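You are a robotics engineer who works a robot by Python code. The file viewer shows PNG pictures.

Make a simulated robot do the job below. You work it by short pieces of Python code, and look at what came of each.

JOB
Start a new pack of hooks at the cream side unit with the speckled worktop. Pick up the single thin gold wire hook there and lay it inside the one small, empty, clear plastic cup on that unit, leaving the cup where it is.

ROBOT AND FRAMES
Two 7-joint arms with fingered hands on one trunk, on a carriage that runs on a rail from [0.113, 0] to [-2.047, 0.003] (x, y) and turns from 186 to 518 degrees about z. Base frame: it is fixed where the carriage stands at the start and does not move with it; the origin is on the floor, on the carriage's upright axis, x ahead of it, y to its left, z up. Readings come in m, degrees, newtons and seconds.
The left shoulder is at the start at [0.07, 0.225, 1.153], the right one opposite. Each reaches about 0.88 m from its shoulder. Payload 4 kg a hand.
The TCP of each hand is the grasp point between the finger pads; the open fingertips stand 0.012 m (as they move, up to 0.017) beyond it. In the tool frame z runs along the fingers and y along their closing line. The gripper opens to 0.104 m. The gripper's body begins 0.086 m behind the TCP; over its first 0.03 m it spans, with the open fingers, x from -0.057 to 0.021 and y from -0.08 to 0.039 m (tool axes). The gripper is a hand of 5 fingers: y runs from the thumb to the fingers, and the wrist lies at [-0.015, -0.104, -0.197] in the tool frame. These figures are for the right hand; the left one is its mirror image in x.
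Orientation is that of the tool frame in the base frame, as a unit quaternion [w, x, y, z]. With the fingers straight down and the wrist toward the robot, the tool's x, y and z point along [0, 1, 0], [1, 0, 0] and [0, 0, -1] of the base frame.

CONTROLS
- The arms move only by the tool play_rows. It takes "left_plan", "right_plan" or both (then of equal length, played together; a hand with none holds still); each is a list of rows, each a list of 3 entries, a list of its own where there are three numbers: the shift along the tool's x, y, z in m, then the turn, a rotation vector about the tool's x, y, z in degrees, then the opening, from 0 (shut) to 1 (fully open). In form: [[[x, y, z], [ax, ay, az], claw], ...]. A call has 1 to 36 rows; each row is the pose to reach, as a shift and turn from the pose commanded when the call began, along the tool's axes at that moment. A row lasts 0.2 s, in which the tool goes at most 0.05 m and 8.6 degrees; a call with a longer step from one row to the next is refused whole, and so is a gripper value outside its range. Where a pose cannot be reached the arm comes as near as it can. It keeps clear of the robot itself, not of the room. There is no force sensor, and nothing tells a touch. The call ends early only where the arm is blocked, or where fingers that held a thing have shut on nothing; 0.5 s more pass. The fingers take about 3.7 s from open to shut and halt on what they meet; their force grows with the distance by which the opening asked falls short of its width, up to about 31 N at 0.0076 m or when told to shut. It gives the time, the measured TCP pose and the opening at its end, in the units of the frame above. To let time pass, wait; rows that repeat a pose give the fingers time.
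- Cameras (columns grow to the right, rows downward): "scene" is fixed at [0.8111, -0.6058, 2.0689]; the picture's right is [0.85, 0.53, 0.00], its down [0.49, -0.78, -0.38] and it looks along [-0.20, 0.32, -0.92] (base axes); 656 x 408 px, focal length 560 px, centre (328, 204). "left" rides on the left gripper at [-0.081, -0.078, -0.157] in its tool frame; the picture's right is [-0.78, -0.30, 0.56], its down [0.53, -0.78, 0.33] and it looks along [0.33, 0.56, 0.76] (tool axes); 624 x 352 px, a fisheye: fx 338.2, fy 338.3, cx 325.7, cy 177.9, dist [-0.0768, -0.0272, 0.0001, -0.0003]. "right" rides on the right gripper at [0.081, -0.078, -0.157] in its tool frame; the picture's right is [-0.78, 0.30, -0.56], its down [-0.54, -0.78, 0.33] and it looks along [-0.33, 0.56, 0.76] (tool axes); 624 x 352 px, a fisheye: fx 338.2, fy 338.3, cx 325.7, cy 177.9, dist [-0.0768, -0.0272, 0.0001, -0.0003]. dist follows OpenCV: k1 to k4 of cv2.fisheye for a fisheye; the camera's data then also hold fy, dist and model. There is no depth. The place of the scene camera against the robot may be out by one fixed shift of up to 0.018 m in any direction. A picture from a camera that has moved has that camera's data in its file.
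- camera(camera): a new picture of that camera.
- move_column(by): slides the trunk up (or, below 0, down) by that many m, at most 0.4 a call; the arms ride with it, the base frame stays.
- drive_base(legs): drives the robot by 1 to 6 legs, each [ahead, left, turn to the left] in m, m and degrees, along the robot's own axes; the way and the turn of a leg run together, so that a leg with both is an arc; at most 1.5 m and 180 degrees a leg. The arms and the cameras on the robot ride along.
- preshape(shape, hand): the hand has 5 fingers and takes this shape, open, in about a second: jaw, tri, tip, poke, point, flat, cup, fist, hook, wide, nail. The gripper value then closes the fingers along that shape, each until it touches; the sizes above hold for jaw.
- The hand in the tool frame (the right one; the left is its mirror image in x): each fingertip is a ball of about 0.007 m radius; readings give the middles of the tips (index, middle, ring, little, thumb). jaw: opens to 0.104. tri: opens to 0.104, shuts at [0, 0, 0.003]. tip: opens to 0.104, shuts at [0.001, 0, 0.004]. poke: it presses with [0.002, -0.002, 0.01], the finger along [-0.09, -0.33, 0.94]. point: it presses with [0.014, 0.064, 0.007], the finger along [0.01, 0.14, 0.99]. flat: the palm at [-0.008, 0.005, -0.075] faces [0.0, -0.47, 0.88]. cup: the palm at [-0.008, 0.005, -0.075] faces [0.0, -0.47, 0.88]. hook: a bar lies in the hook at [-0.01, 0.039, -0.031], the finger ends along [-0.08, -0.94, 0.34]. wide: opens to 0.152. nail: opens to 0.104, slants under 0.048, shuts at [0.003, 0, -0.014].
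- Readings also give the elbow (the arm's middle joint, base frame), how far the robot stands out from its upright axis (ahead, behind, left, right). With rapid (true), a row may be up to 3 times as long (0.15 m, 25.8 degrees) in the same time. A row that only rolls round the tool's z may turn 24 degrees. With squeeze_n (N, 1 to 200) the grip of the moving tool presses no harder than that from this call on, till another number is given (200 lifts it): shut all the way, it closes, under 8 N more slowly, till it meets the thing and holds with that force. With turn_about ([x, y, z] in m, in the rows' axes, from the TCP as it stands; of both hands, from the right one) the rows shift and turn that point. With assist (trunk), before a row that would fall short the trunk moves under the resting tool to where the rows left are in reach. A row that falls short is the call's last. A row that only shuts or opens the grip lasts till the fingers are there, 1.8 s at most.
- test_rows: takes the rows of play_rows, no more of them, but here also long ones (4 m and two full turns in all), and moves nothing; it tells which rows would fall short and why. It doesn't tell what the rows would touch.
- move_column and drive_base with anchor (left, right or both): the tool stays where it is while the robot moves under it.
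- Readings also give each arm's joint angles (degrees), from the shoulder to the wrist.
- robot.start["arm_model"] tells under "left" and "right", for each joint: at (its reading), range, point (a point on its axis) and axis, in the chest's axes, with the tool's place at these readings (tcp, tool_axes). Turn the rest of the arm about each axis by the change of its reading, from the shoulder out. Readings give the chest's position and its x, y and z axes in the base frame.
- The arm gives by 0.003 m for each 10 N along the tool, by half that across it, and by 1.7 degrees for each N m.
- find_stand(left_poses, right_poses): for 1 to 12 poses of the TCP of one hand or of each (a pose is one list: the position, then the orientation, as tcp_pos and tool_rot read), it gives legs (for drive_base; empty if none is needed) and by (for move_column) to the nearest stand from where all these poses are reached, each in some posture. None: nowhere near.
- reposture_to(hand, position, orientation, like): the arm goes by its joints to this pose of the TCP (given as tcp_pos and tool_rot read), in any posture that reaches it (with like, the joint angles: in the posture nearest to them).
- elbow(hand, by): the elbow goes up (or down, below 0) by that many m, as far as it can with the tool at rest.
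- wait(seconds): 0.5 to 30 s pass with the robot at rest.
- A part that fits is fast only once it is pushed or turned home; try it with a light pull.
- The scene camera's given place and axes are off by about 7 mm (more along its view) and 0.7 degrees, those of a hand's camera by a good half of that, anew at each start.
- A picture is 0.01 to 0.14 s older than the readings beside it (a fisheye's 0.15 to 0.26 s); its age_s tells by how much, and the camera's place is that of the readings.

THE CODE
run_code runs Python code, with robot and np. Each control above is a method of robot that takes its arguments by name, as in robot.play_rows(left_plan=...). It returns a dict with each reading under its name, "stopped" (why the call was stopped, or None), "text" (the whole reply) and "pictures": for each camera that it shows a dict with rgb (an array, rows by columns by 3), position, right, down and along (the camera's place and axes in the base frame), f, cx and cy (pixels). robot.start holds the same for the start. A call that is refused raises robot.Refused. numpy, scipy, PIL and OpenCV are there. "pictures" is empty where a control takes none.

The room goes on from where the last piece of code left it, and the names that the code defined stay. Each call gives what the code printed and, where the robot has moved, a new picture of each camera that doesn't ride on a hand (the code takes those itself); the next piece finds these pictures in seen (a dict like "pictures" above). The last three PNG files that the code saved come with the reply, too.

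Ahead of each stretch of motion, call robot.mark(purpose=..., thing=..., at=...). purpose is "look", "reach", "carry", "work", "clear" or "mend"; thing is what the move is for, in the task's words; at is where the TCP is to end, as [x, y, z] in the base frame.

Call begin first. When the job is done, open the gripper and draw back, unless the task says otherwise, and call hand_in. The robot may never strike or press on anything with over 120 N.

Request:
begin()

```text
The code runs in /workdir/runs/start0.
clock: 0.0
left_tcp_pos: [0.5861, -0.0031, 1.0518]
left_tool_rot: [0.0, 0.707, 0.707, 0.0]
left_width: 0.1038
left_shape: jaw
left_fingertips: [[-0.0059, 0.0578, 0.003], [0.0116, 0.0593, 0.0049], [0.0271, 0.0597, 0.0008], [0.043, 0.0563, -0.0191], [0.0007, -0.0594, 0.0018]]
left_joint angles: [73.2, 8.9, -51.9, 95.5, 35.2, -110.0, 57.0]
left_elbow: [0.3991, 0.2626, 1.0692]
right_tcp_pos: [0.4864, -0.3546, 1.1431]
right_tool_rot: [0.0, 0.708, 0.707, -0.001]
right_width: 0.104
right_shape: jaw
right_fingertips: [[0.006, 0.058, 0.003], [-0.0109, 0.0583, 0.0035], [-0.0291, 0.0593, -0.0004], [-0.0428, 0.0573, -0.019], [-0.0002, -0.0589, 0.001]]
right_joint angles: [-3.6, 118.8, 20.2, 114.3, -78.2, 60.2, -143.9]
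right_elbow: [0.0977, -0.5213, 1.3229]
trunk travel left (down, up): [-0.648, 0.292]
robot x, y, heading: [0.0034, -0.0002, -0.0]
stands out: [0.662, 2.267, 0.331, 0.599]
chest position: [-0.0003, 0.0, 1.153]
chest axes: [[1.0, 0.0, 0.0], [0.0, 1.0, 0.0], [0.0, 0.0, 1.0]]
at 0 s; pictures: scene
```

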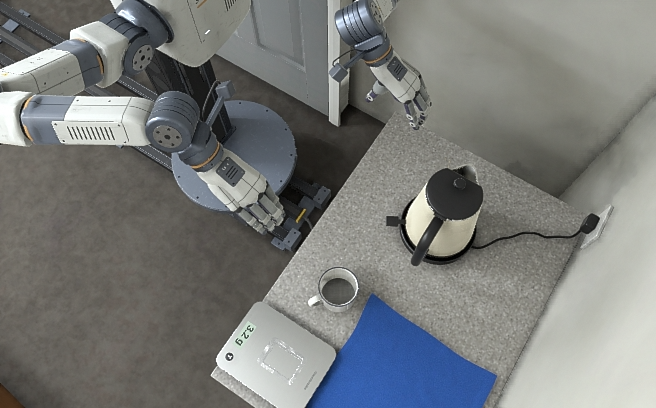

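```python
from PIL import Image
import cv2
print(robot.start.keys())
print(robot.start['arm_model'])
pics={}
for c in ['scene','left','right']:
    r=robot.camera(camera=c)
    p=r['pictures'][c]
    pics[c]=p
    print(c,{k:v for k,v in p.items() if k!='rgb'})
    im=Image.fromarray(p['rgb']); im=im.resize((im.width*2,im.height*2),Image.LANCZOS); im.save(c+'.png')
```

```text
dict_keys(['stopped', 'text', 'clock', 'left_tcp_pos', 'left_tool_rot', 'left_width', 'left_shape', 'left_fingertips', 'left_joint angles', 'left_elbow', 'right_tcp_pos', 'right_tool_rot', 'right_width', 'right_shape', 'right_fingertips', 'right_joint angles', 'right_elbow', 'trunk travel left (down, up)', 'robot x, y, heading', 'stands out', 'chest position', 'chest axes', 'pictures', 'arm_model'])
{'left': {'at': [73.22, 8.94, -51.85, 95.54, 35.24, -110.02, 57.02], 'range': [[-66.0, 170.0], [-23.0, 147.0], [-147.0, 147.0], [2.0, 144.0], [-164.0, 164.0], [-115.0, 115.0], [-172.0, 172.0]], 'point': [[0.07, 0.155, 0.0], [0.07, 0.225, 0.0], [0.1664, 0.2408, -0.0291], [0.3975, 0.2623, -0.0858], [0.4376, 0.1832, -0.0309], [0.4817, 0.0116, 0.0955], [0.5148, 0.0116, 0.0516]], 'axis': [[0.0, -1.0, 0.0], [0.2887, 0.0, 0.9574], [-0.9458, -0.1554, 0.2852], [-0.1352, -0.6102, -0.7806], [-0.2026, 0.7882, -0.5811], [-0.67, -0.5443, -0.5048], [-0.6017, -0.0001, 0.7987]], 'slides': [False, False, False, False, False, False, False], 'tcp': [0.5861, -0.0033, -0.1018], 'tool_axes': [[-0.0001, 1.0, 0.0001], [1.0, 0.0001, -0.0002], [-0.0002, 0.0001, -1.0]]}, 'right': {'at': [-3.61, 118.83, 20.24, 114.26, -78.16, 60.16, -143.86], 'range': [[-66.0, 170.0], [-23.0, 147.0], [-147.0, 147.0], [2.0, 144.0], [-164.0, 164.0], [-115.0, 115.0], [-172.0, 172.0]], 'point': [[0.07, -0.155, 0.0], [0.07, -0.225, 0.0], [0.0731, -0.3144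, 0.0491], [0.0994, -0.5195, 0.1685], [0.1957, -0.4817, 0.1818], [0.3826, -0.3703, 0.187], [0.4157, -0.3703, 0.1431]], 'axis': [[0.0, -1.0, 0.0], [-0.998, 0.0, 0.063], [0.0304, -0.876, 0.4813], [-0.2935, 0.4525, 0.8421], [0.8587, 0.512, 0.0241], [-0.4715, 0.8074, -0.3546], [0.6016, 0.0005, -0.7988]], 'slides': [False, False, False, False, False, False, False], 'tcp': [0.487, -0.3552, -0.0103], 'tool_axes': [[-0.0005, 1.0, 0.0003], [1.0, 0.0005, -0.0003], [-0.0003, 0.0003, -1.0]]}}
scene {'position': array([ 0.8111, -0.6058,  2.0689]), 'right': array([0.8461, 0.5331, 0.    ]), 'down': array([ 0.4922, -0.7812, -0.384 ]), 'along': array([-0.2047,  0.3249, -0.9233]), 'f': 560.5, 'cx': 328.0, 'cy': 204.0, 'age_s': 0.045}
left {'position': array([ 0.5082, -0.0844,  1.2083]), 'right': array([-0.2971, -0.7769, -0.5551]), 'down': array([-0.7761,  0.5352, -0.3334]), 'along': array([ 0.5561,  0.3317, -0.762 ]), 'f': 338.2, 'cx': 325.7, 'cy': 177.9, 'fy': 338.3, 'dist': array([-0.0768, -0.0272,  0.0001, -0.0003]), 'model': 'fisheye', 'age_s': 0.205}
right {'position': array([ 0.4088, -0.2745,  1.3004]), 'right': array([ 0.2958, -0.7762,  0.5568]), 'down': array([-0.7768, -0.5347, -0.3327]), 'along': array([ 0.556 , -0.3341, -0.7611]), 'f': 338.2, 'cx': 325.7, 'cy': 177.9, 'fy': 338.3, 'dist': array([-0.0768, -0.0272,  0.0001, -0.0003]), 'model': 'fisheye', 'age_s': 0.183}
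at 0 s; pictures: scene.png, left.png, right.png
```

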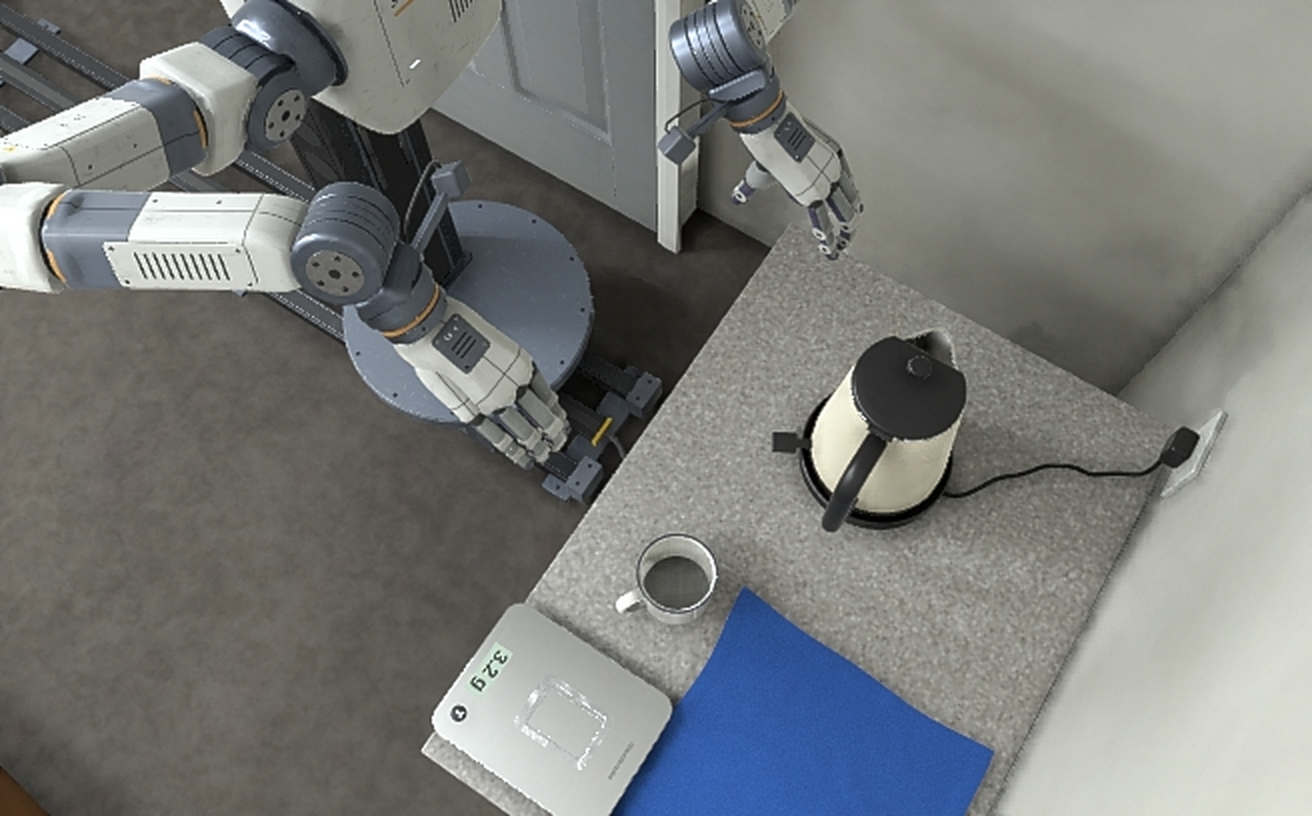

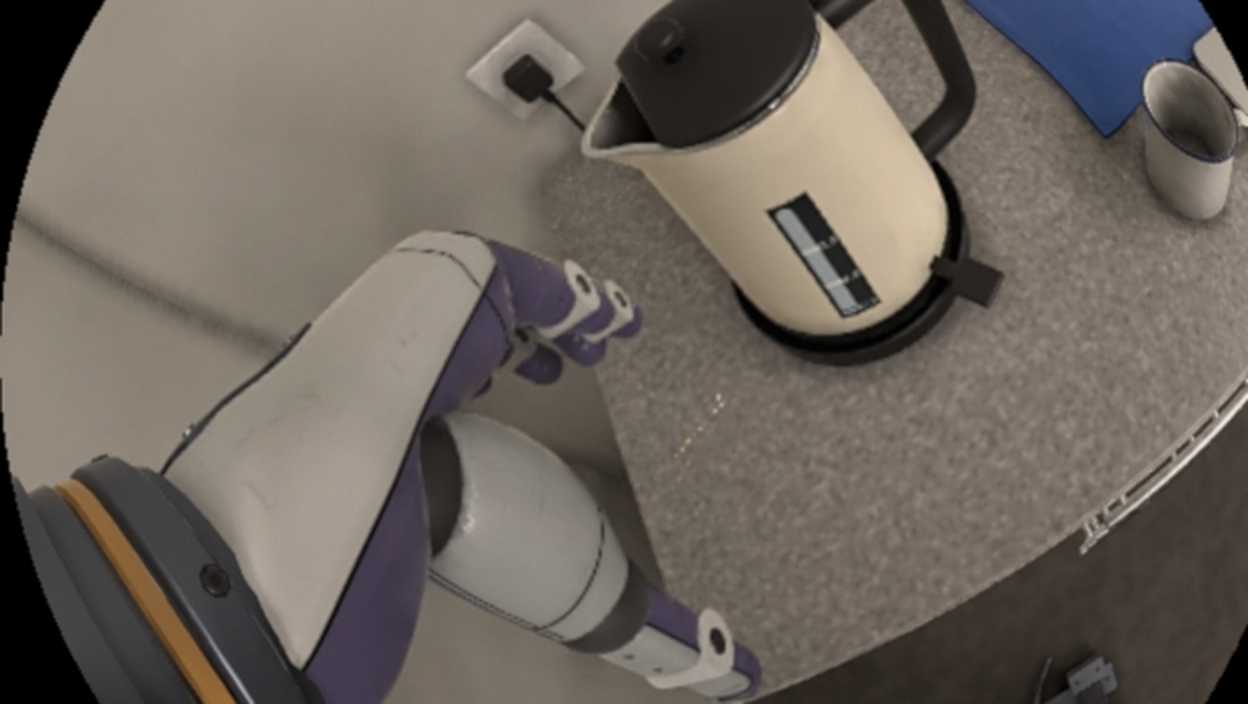

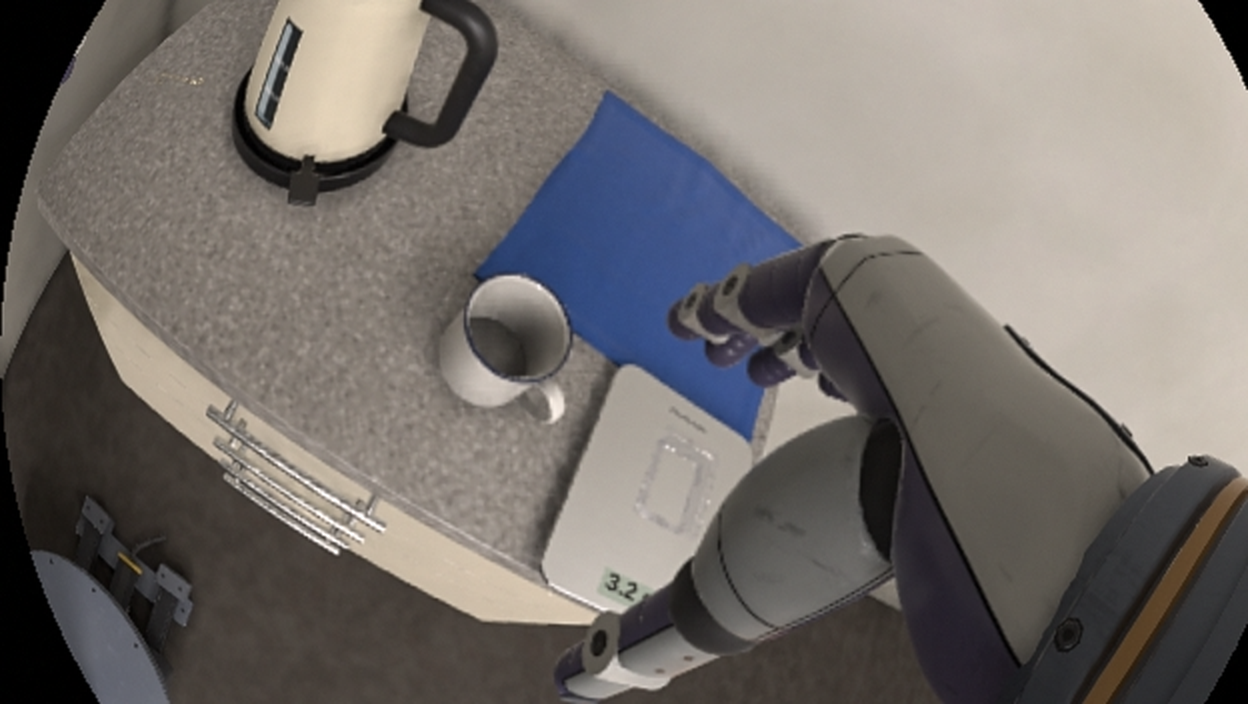

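```python
def avgpic(c,n=6):
    ps=[robot.camera(camera=c)['pictures'][c] for _ in range(n)]
    p=dict(ps[0]); p['rgb']=np.mean([q['rgb'].astype(float) for q in ps],0)
    print(c,'std',np.std([q['rgb'].astype(float) for q in ps],0).mean())
    return p
def crop(p,x0,y0,x1,y1,s,name,grid=True,gain=None):
    a=np.clip(p['rgb'][y0:y1,x0:x1],0,255).astype(float)
    if gain: a=(a-a.mean())*gain+128
    a=np.clip(a,0,255).astype(np.uint8)
    a=cv2.resize(a,None,fx=s,fy=s,interpolation=cv2.INTER_CUBIC)
    if grid:
        for x in range((x0+9)//10*10,x1,10):
            X=int((x-x0+.5)*s); cv2.line(a,(X,0),(X,8),(255,0,0),1); cv2.putText(a,str(x),(X-12,20),0,.4,(255,255,0),1)
        for y in range((y0+9)//10*10,y1,10):
            Y=int((y-y0+.5)*s); cv2.line(a,(0,Y),(8,Y),(255,0,0),1); cv2.putText(a,str(y),(10,Y+4),0,.4,(255,255,0),1)
    Image.fromarray(a).save(name)
P0={c:avgpic(c) for c in ['scene','left','right']}
crop(P0['left'],315,180,385,250,12,'a.png')
crop(P0['right'],60,15,130,65,12,'b.png')
crop(P0['scene'],390,120,470,190,12,'c.png')
```

```text
scene std 0.6821471477514878
left std 4.301855901303162
right std 5.083074229204757
at 0 s; pictures: a.png, b.png, c.png
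```

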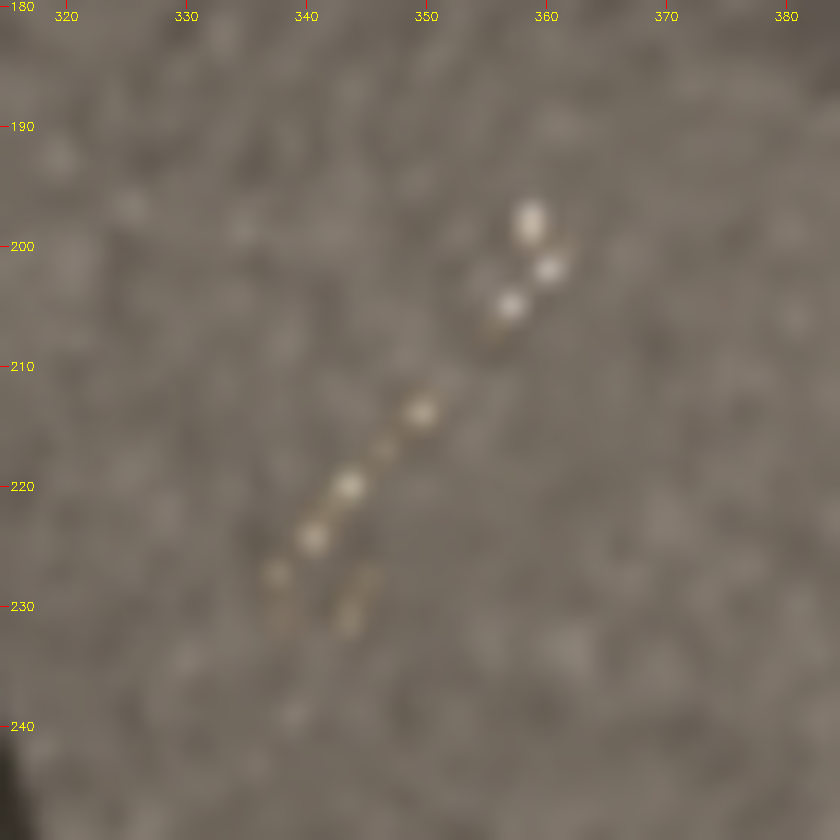

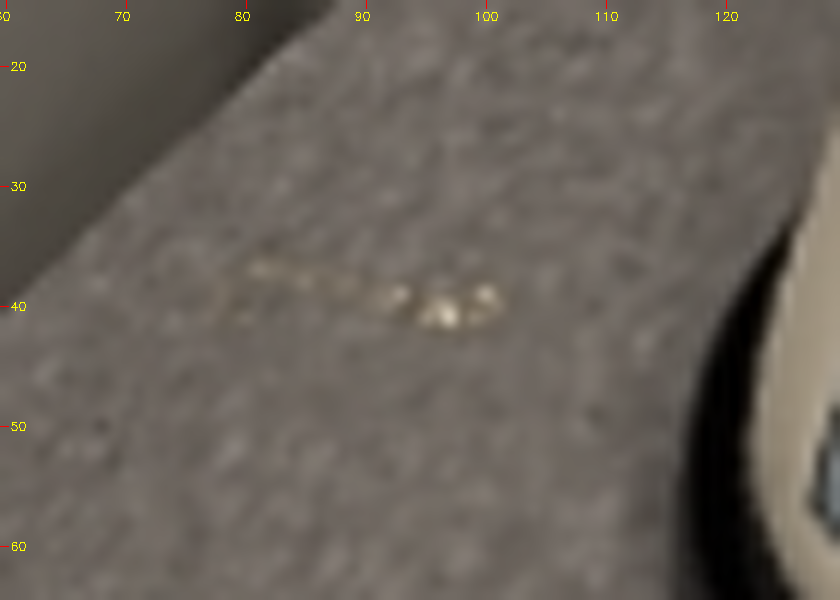

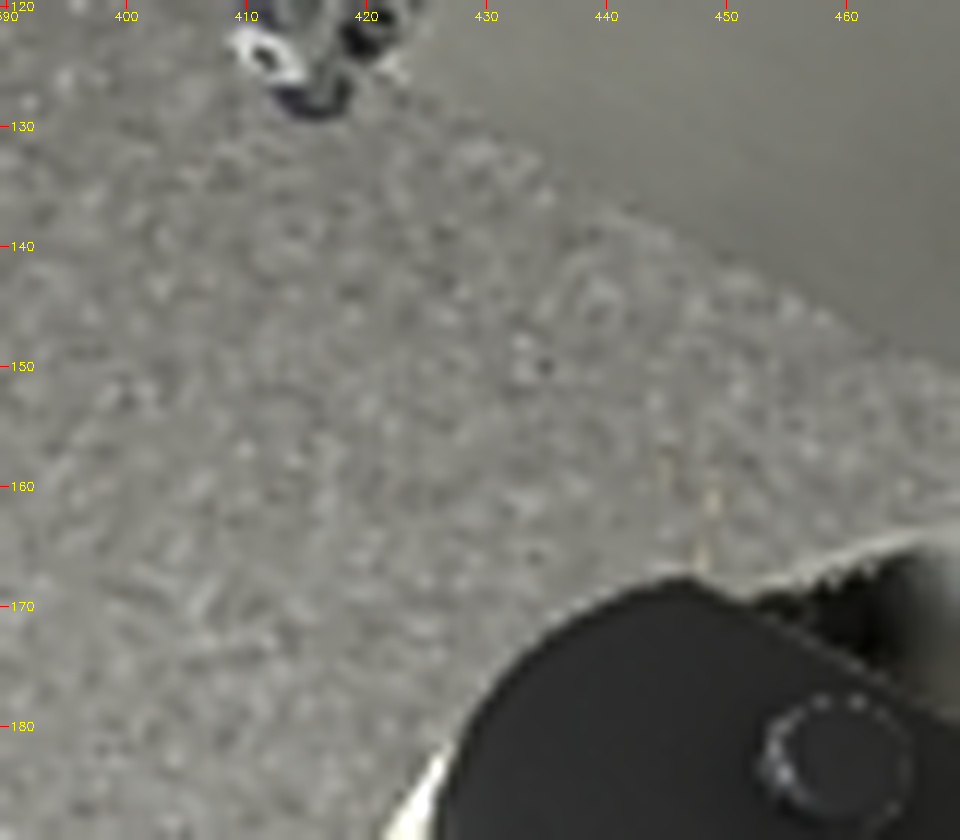

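```python
from scipy.spatial.transform import Rotation as Rot
def ray(p,u,v):
    if p.get('model')=='fisheye':
        K=np.array([[p['f'],0,p['cx']],[0,p['fy'],p['cy']],[0,0,1]])
        xd=(u-p['cx'])/p['f']; yd=(v-p['cy'])/p['fy']; td=np.hypot(xd,yd); t=td; k=p['dist']
        for _ in range(30):
            f=t*(1+k[0]*t**2+k[1]*t**4+k[2]*t**6+k[3]*t**8)-td
            df=1+3*k[0]*t**2+5*k[1]*t**4+7*k[2]*t**6+9*k[3]*t**8
            t-=f/df
        d=np.array([np.sin(t)*xd/td,np.sin(t)*yd/td,np.cos(t)])
    else:
        d=np.array([(u-p['cx'])/p['f'],(v-p['cy'])/p['f'],1.])
    M=np.array([p['right'],p['down'],p['along']]).T
    d=M@d
    return np.array(p['position']),d/np.linalg.norm(d)
def proj(p,X):
    X=np.atleast_2d(X)
    M=np.array([p['right'],p['down'],p['along']])
    c=(X-p['position'])@M.T
    if p.get('model')=='fisheye':
        r=np.hypot(c[:,0],c[:,1]); t=np.arctan2(r,c[:,2]); k=p['dist']
        td=t*(1+k[0]*t**2+k[1]*t**4+k[2]*t**6+k[3]*t**8)
        return np.c_[p['cx']+p['f']*td*c[:,0]/r,p['cy']+p['fy']*td*c[:,1]/r]
    return np.c_[p['cx']+p['f']*c[:,0]/c[:,2],p['cy']+p['f']*c[:,1]/c[:,2]]
def tri(obs):
    A=np.zeros((3,3));b=np.zeros(3);rs=[]
    for p,u,v in obs:
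        o,d=ray(p,u,v); M=np.eye(3)-np.outer(d,d); A+=M; b+=M@o; rs.append((o,M))
    X=np.linalg.solve(A,b)
    return X.round(4),[round(np.linalg.norm(M@(X-o)),4) for o,M in rs]
def onz(p,u,v,z):
    o,d=ray(p,u,v); return (o+d*(z-o[2])/d[2]).round(4)
L,R,S=P0['left'],P0['right'],P0['scene']
print('eye',tri([(L,360.5,199.5),(R,99,39.5)]))
print('bend',tri([(L,338,228),(R,81,37)]))
print('bend',tri([(L,338,228),(R,81,37),(S,449,159)]))
print('cloth corner',tri([(L,554,68),(R,238,137),(S,372.5,293)]))
print('lever',tri([(L,490,141),(R,151,94),(S,392.5,220.5)]))
crop(S,210,290,350,408,7,'a.png')
crop(R,265,175,390,315,7,'b.png')
crop(S,370,150,500,280,7,'c.png')
```

```text
eye (array([0.7399, 0.0546, 0.799 ]), [np.float64(0.0002), np.float64(0.0002)])
bend (array([0.7261, 0.1092, 0.7874]), [np.float64(0.0008), np.float64(0.0008)])
bend (array([0.7236, 0.1085, 0.7926]), [np.float64(0.0015), np.float64(0.0028), np.float64(0.004)])
cloth corner (array([ 0.7316, -0.3022,  0.8132]), [np.float64(0.0033), np.float64(0.0054), np.float64(0.0075)])
lever (array([ 0.686 , -0.1373,  0.8427]), [np.float64(0.0043), np.float64(0.0043), np.float64(0.0083)])
at 0 s; pictures: a.png, b.png, c.png
```

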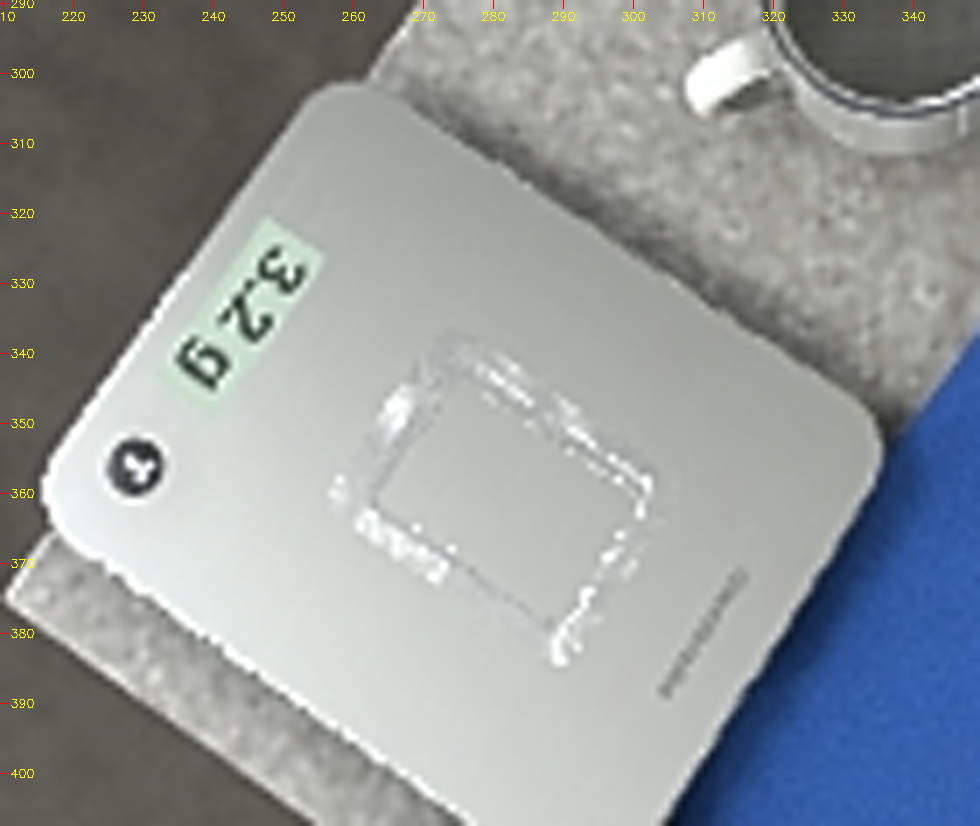

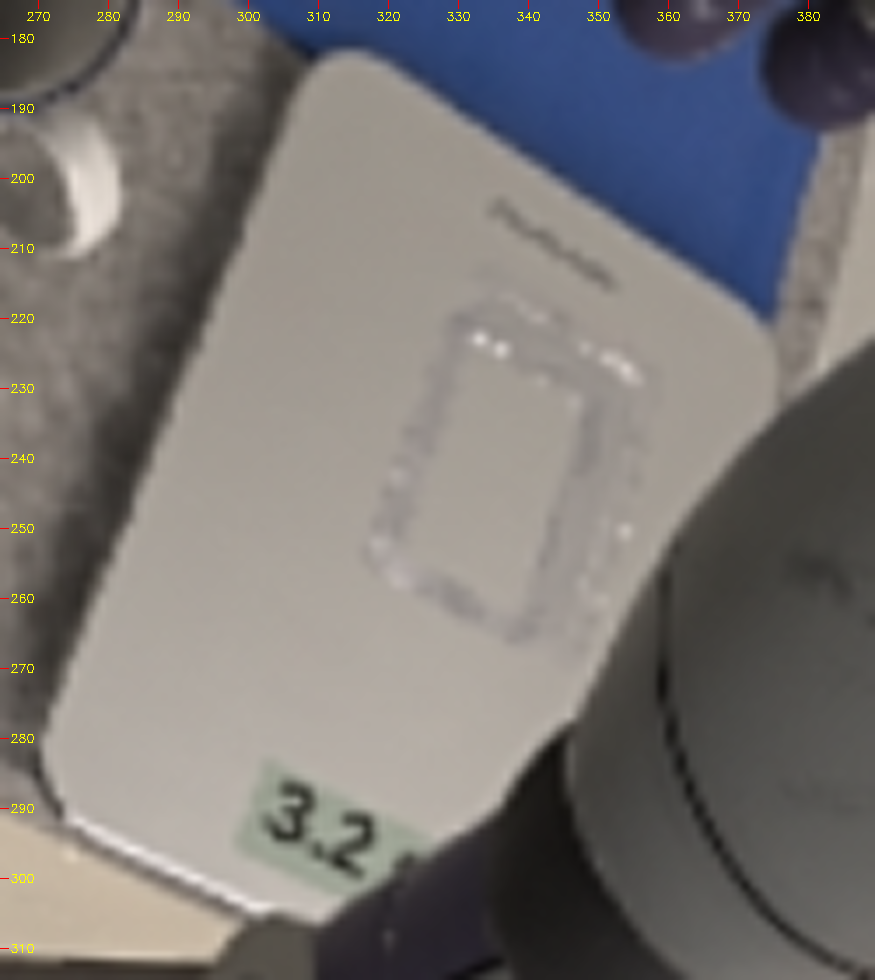

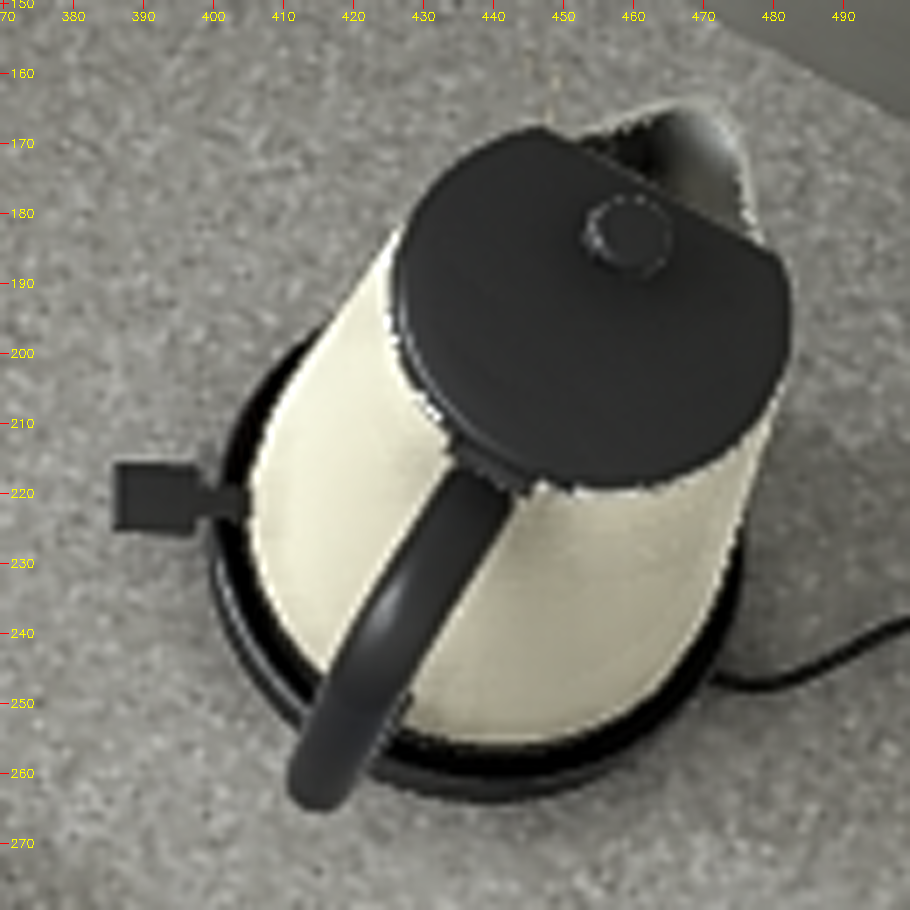

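```python
def ortho(p,z,x0,x1,y0,y1,res):
    # picture: up = +x, left = +y
    xs=np.arange(x1,x0,-res); ys=np.arange(y1,y0,-res)
    XX,YY=np.meshgrid(xs,ys,indexing='ij')
    uv=proj(p,np.c_[XX.ravel(),YY.ravel(),np.full(XX.size,z)]).astype(np.float32)
    return cv2.remap(p['rgb'].astype(np.float32),uv[:,0].reshape(XX.shape),uv[:,1].reshape(XX.shape),cv2.INTER_CUBIC)
def showortho(p,z,x0,x1,y0,y1,res,name,step=0.05,gain=None):
    a=ortho(p,z,x0,x1,y0,y1,res)
    if gain: a=(a-np.median(a))*gain+128
    a=np.clip(a,0,255).astype(np.uint8).copy()
    for x in np.arange(np.ceil(x0/step)*step,x1,step):
        Y=int((x1-x)/res); cv2.line(a,(0,Y),(10,Y),(255,0,0),1); cv2.putText(a,'%.2f'%x,(12,Y+4),0,.4,(255,255,0),1)
        for y in np.arange(np.ceil(y0/step)*step,y1,step):
            cv2.circle(a,(int((y1-y)/res),Y),1,(255,0,0),-1)
    for y in np.arange(np.ceil(y0/step)*step,y1,step):
        X=int((y1-y)/res); cv2.line(a,(X,0),(X,10),(255,0,0),1); cv2.putText(a,'%.2f'%y,(X-15,22),0,.4,(255,255,0),1)
    Image.fromarray(a).save(name)
for p,n in [(S,'a'),(L,'b'),(R,'c')]:
    showortho(p,0.80,0.4,1.15,-0.65,0.35,0.001,n+'.png')
```

```text
at 0 s; pictures: a.png, b.png, c.png
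```

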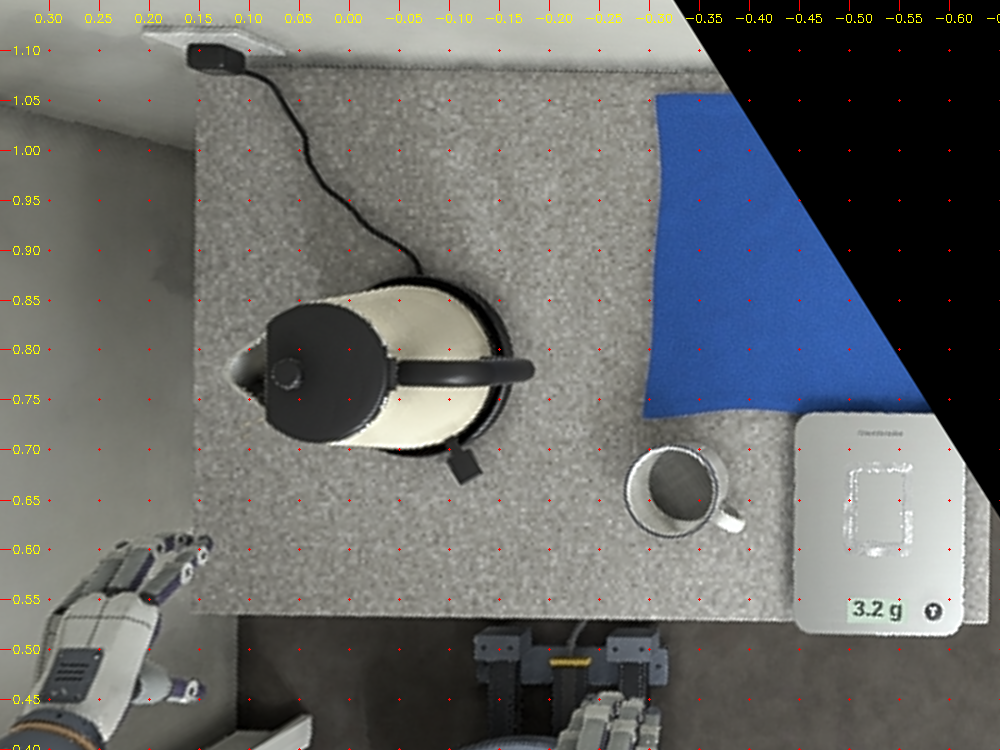

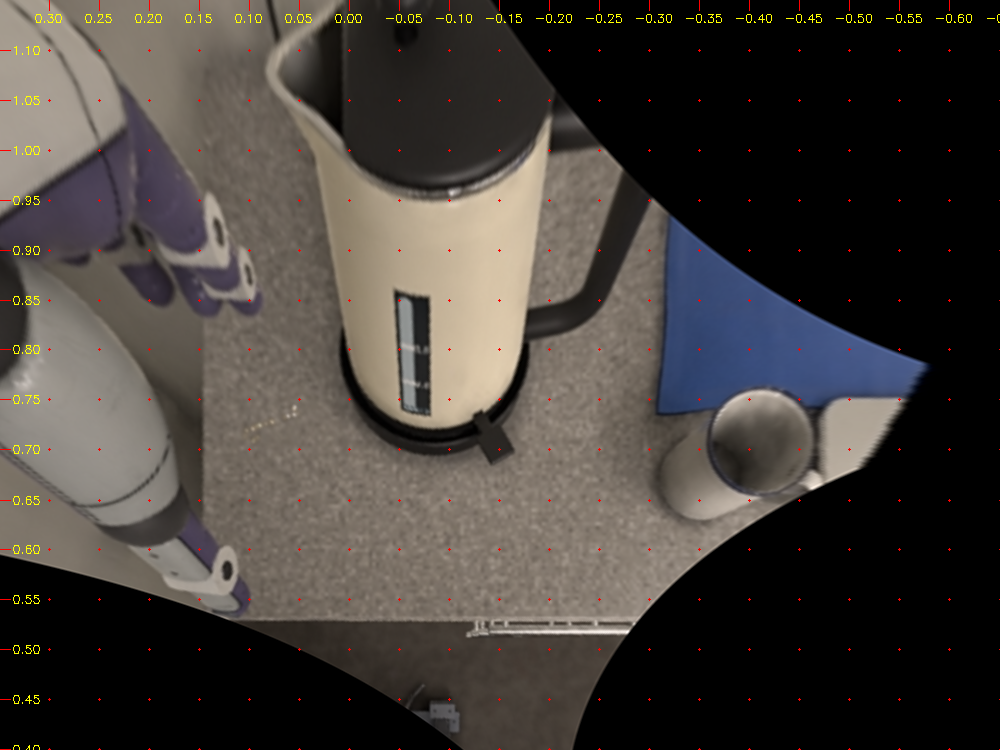

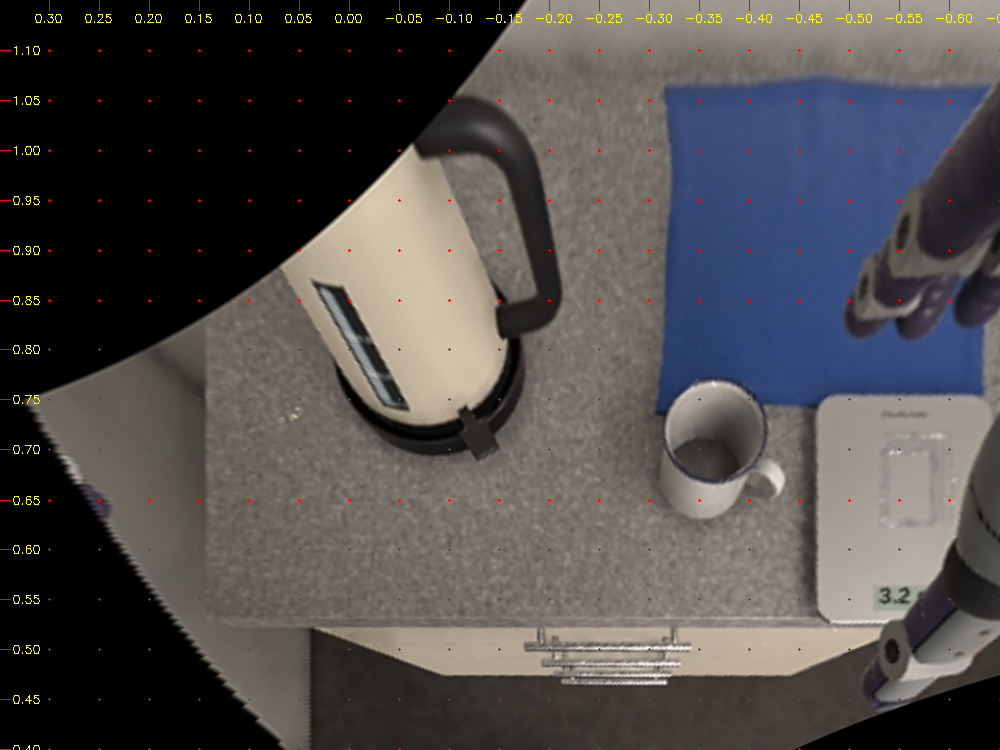

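```python
print('spout',tri([(L,293,74),(S,470,163.5)]))
print('knob',tri([(L,329.5,18),(S,459.5,183)]))
print('mug rim centre',tri([(L,596,55),(S,338.5,286.5),(R,259,164)]))
print('3 dot',tri([(S,247,332.3),(R,310.5,295.5)]))
print('label',tri([(S,310,380),(R,343.5,209.5)]))
print('table corner', tri([(S,394,112),(R,19,99)]))
crop(L,270,0,520,200,5,'a.png')
showortho(S,0.825,0.5,0.76,-0.66,-0.42,0.0003,'b.png',step=0.02,gain=2)
showortho(R,0.825,0.5,0.76,-0.66,-0.42,0.0003,'c.png',step=0.02,gain=2.5)
def Rtool(yaw):
    return Rot.from_euler('z',yaw,degrees=True)*Rot.from_matrix(np.array([[0,1,0],[1,0,0],[0,0,-1.]]).T)
def quat(Rr):
    q=Rr.as_quat(); return [float(q[3]),float(q[0]),float(q[1]),float(q[2])]
def fromq(q): return Rot.from_quat([q[1],q[2],q[3],q[0]])
print(robot.find_stand(left_poses=[[0.73,0.077,0.79]+quat(Rtool(24)),[0.73,0.077,0.9]+quat(Rtool(24))])['text'])
print(robot.find_stand(left_poses=[[0.645,-0.545,0.83]+quat(Rtool(-90)),[0.645,-0.545,0.95]+quat(Rtool(-90))])['text'])
print(robot.find_stand(left_poses=[[0.73,0.077,0.79]+quat(Rtool(24)),[0.645,-0.545,0.83]+quat(Rtool(-90)),[0.645,-0.545,0.95]+quat(Rtool(-90))])['text'])
```

```text
spout (array([ 0.7802, -0.0033,  1.0157]), [np.float64(0.0042), np.float64(0.0042)])
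knob (array([ 0.7822, -0.0686,  1.0409]), [np.float64(0.0044), np.float64(0.0044)])
mug rim centre (array([ 0.6679, -0.3446,  0.8818]), [np.float64(0.0016), np.float64(0.0056), np.float64(0.006)])
3 dot (array([ 0.5449, -0.5246,  0.8327]), [np.float64(0.0052), np.float64(0.0052)])
label (array([ 0.7175, -0.5339,  0.8311]), [np.float64(0.0029), np.float64(0.0029)])
table corner (array([0.5353, 0.1614, 0.7715]), [np.float64(0.0099), np.float64(0.0099)])
legs: [[0.1137, -0.0002, 0.0]]
by: 0.0
legs: [[0.0766, -0.0001, 0.0], [0.0, 0.0, -90.0]]
by: 0.0
legs: [[0.0766, -0.0001, 0.0], [0.0, 0.0, -90.0]]
by: 0.0
at 0 s; pictures: scene, a.png, b.png, c.png
```

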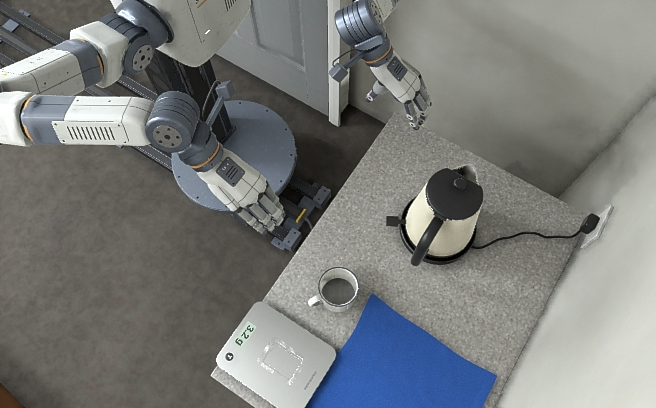

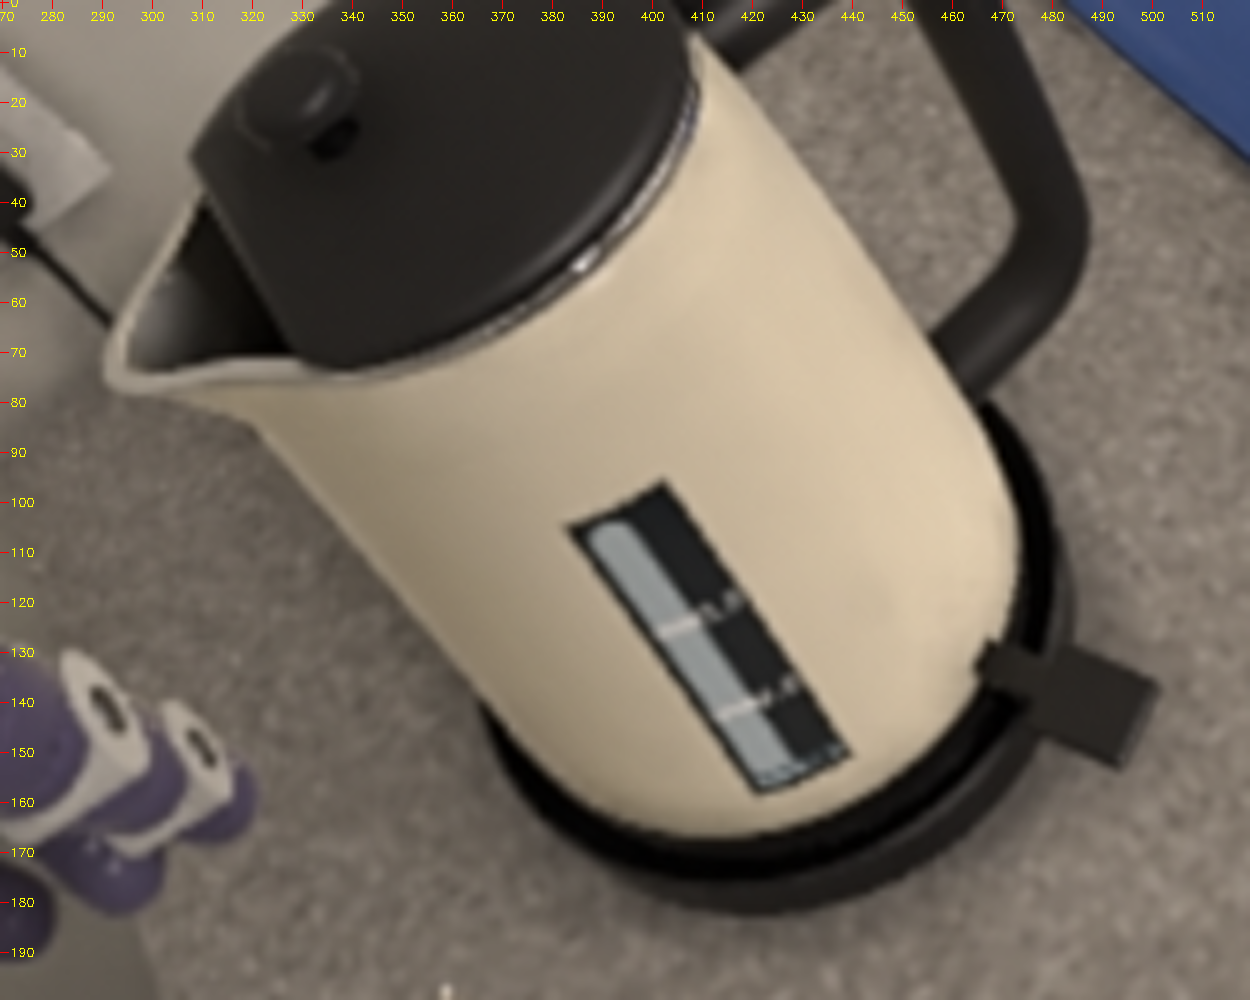

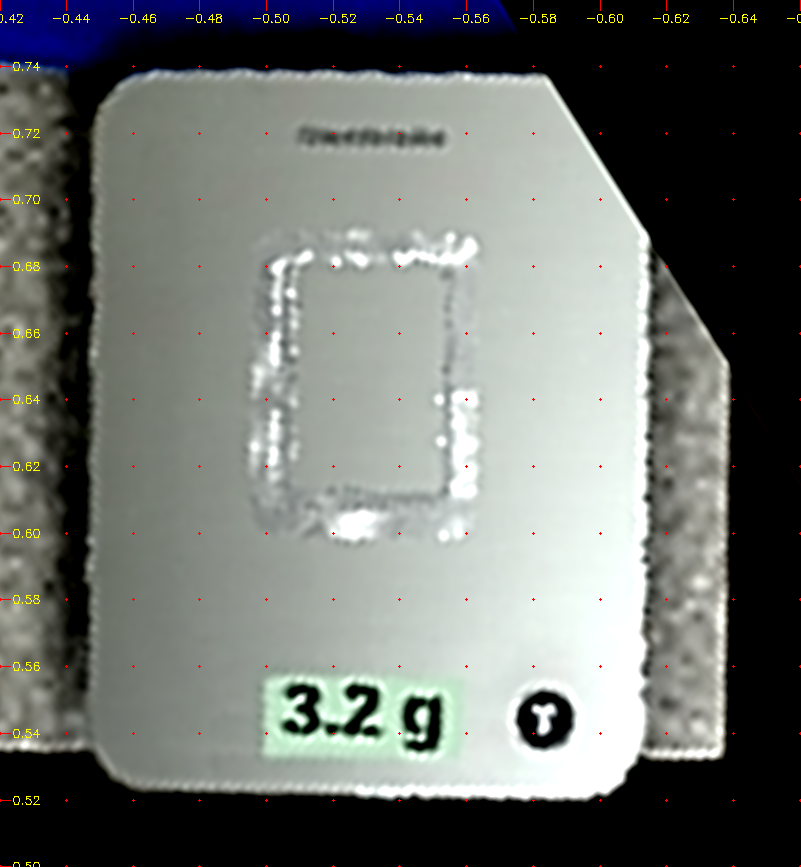

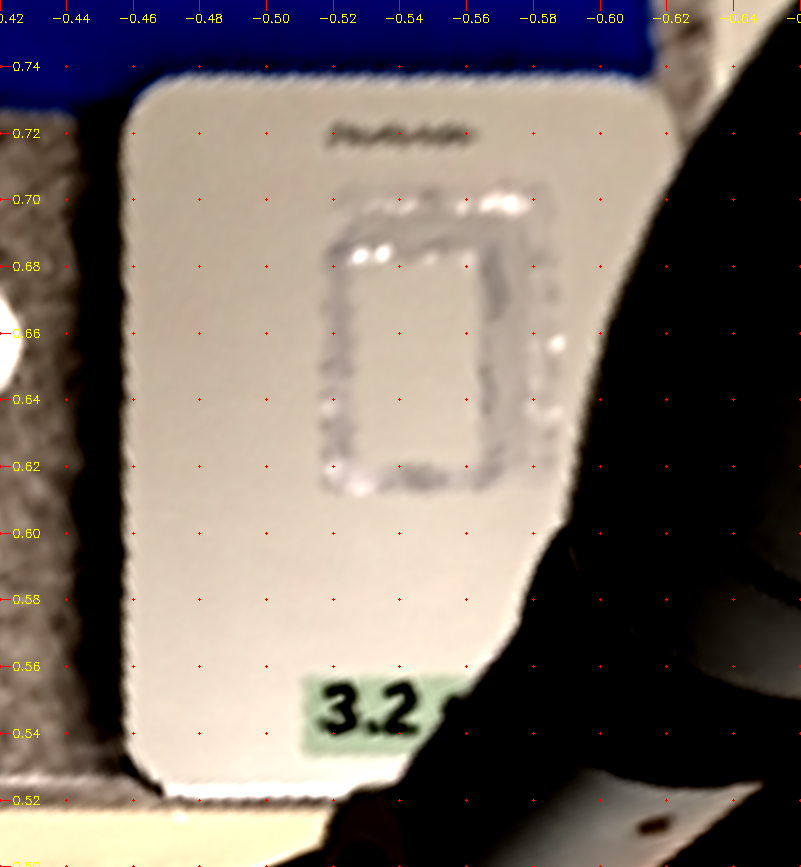

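```python
from scipy.optimize import least_squares
AM=robot.start['arm_model']['left']
def fk(q,base=(0,0,0),h=1.153):
    Rm=np.eye(3); t=np.zeros(3); pts=[]
    for i in range(7):
        p=np.array(AM['point'][i]); a=np.array(AM['axis'][i]); a=a/np.linalg.norm(a)
        pts.append(Rm@p+t)
        Ri=Rot.from_rotvec(a*np.radians(q[i]-AM['at'][i])).as_matrix()
        t=Rm@(p-Ri@p)+t; Rm=Rm@Ri
    tcp=Rm@np.array(AM['tcp'])+t; Rt=Rm@np.array(AM['tool_axes']).T
    B=Rot.from_euler('z',base[2],degrees=True).as_matrix(); o=np.array([base[0],base[1],h])
    return B@tcp+o,B@Rt,np.array(pts)@B.T+o
rng=np.array(AM['range'])
def ik(pos,Rr,q0,base=(0,0,0),h=1.153):
    q0=np.clip(np.array(q0,float),rng[:,0]+.1,rng[:,1]-.1)
    def f(q):
        t,Rt,_=fk(q,base,h)
        return np.r_[(t-pos)*1000,(Rr.inv()*Rot.from_matrix(Rt)).as_rotvec()*300,(q-q0)*0.01]
    s=least_squares(f,q0,bounds=(rng[:,0],rng[:,1]))
    return s.x,np.linalg.norm(s.fun[:6])
np.set_printoptions(suppress=True,precision=4,linewidth=160)
q=AM['at']
for pos,yaw in [([0.62,0.04,1.02],8),([0.68,0.075,0.95],16),([0.73,0.077,0.87],24),([0.73,0.077,0.79],24)]:
    q,e=ik(np.array(pos),Rtool(yaw),q); print(q.round(1),round(e,2),fk(q)[2][[3,5]].round(3).tolist())
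cmd={'p':np.array(robot.start['left_tcp_pos']),'R':Rtool(0)}
def mkrows(poses):
    rows=[]
    for p,Rr,g in poses:
        rows.append([[float(x) for x in cmd['R'].inv().apply(np.array(p)-cmd['p'])],[float(x) for x in (cmd['R'].inv()*Rr).as_rotvec(degrees=True)],float(g)])
    return rows
print(robot.test_rows(left_plan=mkrows([([0.62,0.04,1.02],Rtool(8),1),([0.68,0.075,0.95],Rtool(16),1),([0.73,0.077,0.87],Rtool(24),1),([0.73,0.077,0.79],Rtool(24),1)]))['text'])
for bx in [0,0.05,0.1]:
  for hd in [-40,-50,-60,-70]:
    qq,e=ik(np.array([0.648,-0.541,0.825]),Rtool(-90),q,(bx,0,hd)); print(bx,hd,qq.round(1),round(e,2),fk(qq,(bx,0,hd))[2][[3,5]].round(3).tolist())
```

```text
[  70.6   13.   -52.3   92.5   31.8 -107.    58.8] 0.0 [[0.39, 0.286, 1.053], [0.515, 0.04, 1.217]]
[ 67.1  13.7 -54.7  80.   26.2 -96.3  60.3] 0.0 [[0.382, 0.29, 1.033], [0.575, 0.061, 1.147]]
[ 65.5   7.  -57.6  59.8  20.3 -84.5  64.9] 0.0 [[0.383, 0.25, 1.022], [0.629, 0.048, 1.067]]
[ 60.5   5.3 -60.1  52.9  17.2 -75.2  67.5] 0.0 [[0.371, 0.239, 0.994], [0.629, 0.048, 0.987]]
every row is in reach
left fingertips at the last pose, as now bent (base frame): [[0.785, 0.095, 0.787], [0.779, 0.111, 0.786], [0.773, 0.127, 0.79], [0.765, 0.139, 0.809], [0.676, 0.053, 0.788]]
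0 -40 [ 76.3  -8.3 -46.8   6.9  70.3 -46.6 -47.6] 68.51 [[0.409, -0.132, 1.087], [0.607, -0.376, 1.025]]
0 -50 [ 75.9   1.7 -30.9   6.9  57.8 -50.8 -49. ] 34.95 [[0.432, -0.165, 1.087], [0.634, -0.406, 1.024]]
0 -60 [ 75.3  12.8 -25.4   7.   56.  -54.8 -50.6] 3.76 [[0.451, -0.198, 1.086], [0.66, -0.433, 1.023]]
0 -70 [ 58.5  34.4 -30.   40.7  62.6 -61.5 -33.7] 0.01 [[0.495, -0.164, 1.018], [0.663, -0.437, 1.022]]
0.05 -40 [ 75.6 -11.7 -35.2   6.9  56.6 -48.3 -44.6] 42.98 [[0.445, -0.143, 1.087], [0.63, -0.397, 1.024]]
0.05 -50 [ 75.6  -1.5 -28.7   7.   53.3 -52.1 -45.5] 9.24 [[0.467, -0.176, 1.086], [0.656, -0.428, 1.023]]
0.05 -60 [ 62.7  20.2 -37.5  39.7  58.5 -59.9 -28.3] 0.01 [[0.519, -0.15, 1.019], [0.663, -0.437, 1.022]]
0.05 -70 [ 53.2  38.  -35.5  56.6  62.3 -60.9 -20. ] 0.0 [[0.552, -0.136, 1.001], [0.663, -0.437, 1.022]]
0.1 -40 [ 75.2 -15.1 -32.5   7.   51.3 -49.4 -40.9] 19.4 [[0.479, -0.153, 1.086], [0.649, -0.418, 1.023]]
0.1 -50 [ 66.2   4.1 -41.6  33.1  54.7 -57.6 -26.8] 0.01 [[0.53, -0.145, 1.029], [0.663, -0.437, 1.022]]
0.1 -60 [ 58.8  23.4 -43.9  54.4  57.4 -60.3 -15.2] 0.0 [[0.575, -0.129, 1.001], [0.663, -0.437, 1.022]]
0.1 -70 [ 51.3  40.4 -41.5  67.9  60.6 -59.8  -8.1] 0.0 [[0.608, -0.122, 0.997], [0.663, -0.437, 1.022]]
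at 0 s; pictures: scene
```

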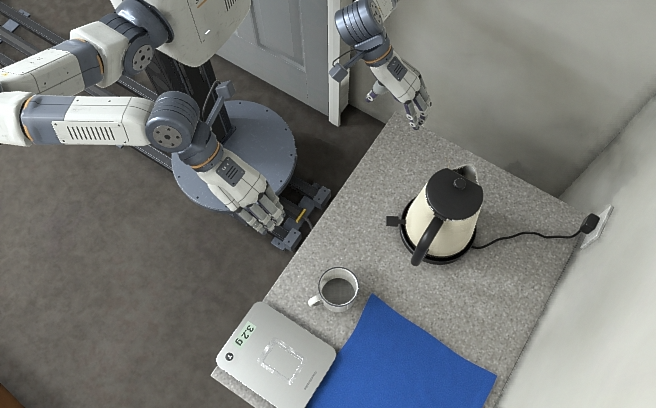

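```python
from scipy.spatial.transform import Slerp
def smooth(n): 
    s=np.arange(1,n+1)/n; return s*s*(3-2*s)
def bez(P,s):
    P=[np.array(p,float) for p in P]
    while len(P)>1: P=[(1-s)*a+s*b for a,b in zip(P[:-1],P[1:])]
    return P[0]
def show(r):
    for k in ['stopped','clock','left_tcp_pos','left_tool_rot','left_width','left_fingertips','left_joint angles','chest position','robot x, y, heading']:
        print(k,r.get(k))
def play(poses,**kw):
    r=robot.play_rows(left_plan=mkrows(poses),**kw)
    cmd['p']=np.array(poses[-1][0],float); cmd['R']=poses[-1][1]; cmd['g']=poses[-1][2]
    show(r); return r
robot.mark(purpose='reach',thing='thin gold wire hook',at=[0.729,0.078,0.80])
r=robot.preshape(shape='nail',hand='left'); show(r)
p0=cmd['p'].copy(); p1=np.array([0.727,0.078,0.865]); n=15
poses=[(bez([p0,[0.64,0.06,1.04],[0.72,0.085,0.98],p1],s),Rtool(24*s),1-(1-0.22)*(i+1)/n) for i,s in enumerate(smooth(n))]
r=play(poses)
L1=avgpic('left',8); r1=r
crop(L1,0,0,624,352,2,'a.png',grid=False)
showortho(L1,0.80,0.68,0.78,0.02,0.14,0.00012,'b.png',step=0.01,gain=1.5)
```

```text
stopped None
clock 0.9
left_tcp_pos [0.586, -0.0031, 1.0518]
left_tool_rot [0.0, 0.707, 0.707, 0.0]
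left_width 0.103
left_fingertips [[-0.001, 0.0577, 0.0026], [0.009, -0.0034, -0.0425], [0.0251, -0.0068, -0.0523], [0.0374, -0.0086, -0.0563], [0.0007, -0.0594, 0.0018]]
left_joint angles [73.2, 8.9, -51.9, 95.6, 35.2, -110.0, 57.0]
chest position [-0.0003, 0.0, 1.153]
robot x, y, heading [0.0034, -0.0002, -0.0]
stopped None
clock 4.5
left_tcp_pos [0.7283, 0.0766, 0.8651]
left_tool_rot [-0.001, 0.545, 0.838, 0.0]
left_width 0.0231
left_fingertips [[-0.0025, 0.0135, -0.0153], [0.0088, -0.0038, -0.0474], [0.0248, -0.007, -0.0561], [0.0364, -0.0082, -0.0621], [-0.002, -0.0182, -0.0163]]
left_joint angles [67.7, 8.9, -64.0, 60.6, 25.5, -83.3, 68.4]
chest position [-0.0003, 0.0, 1.1527]
robot x, y, heading [0.0034, -0.0002, -0.0]
left std 4.111501991071709
at 4 s; pictures: scene, a.png, b.png
```

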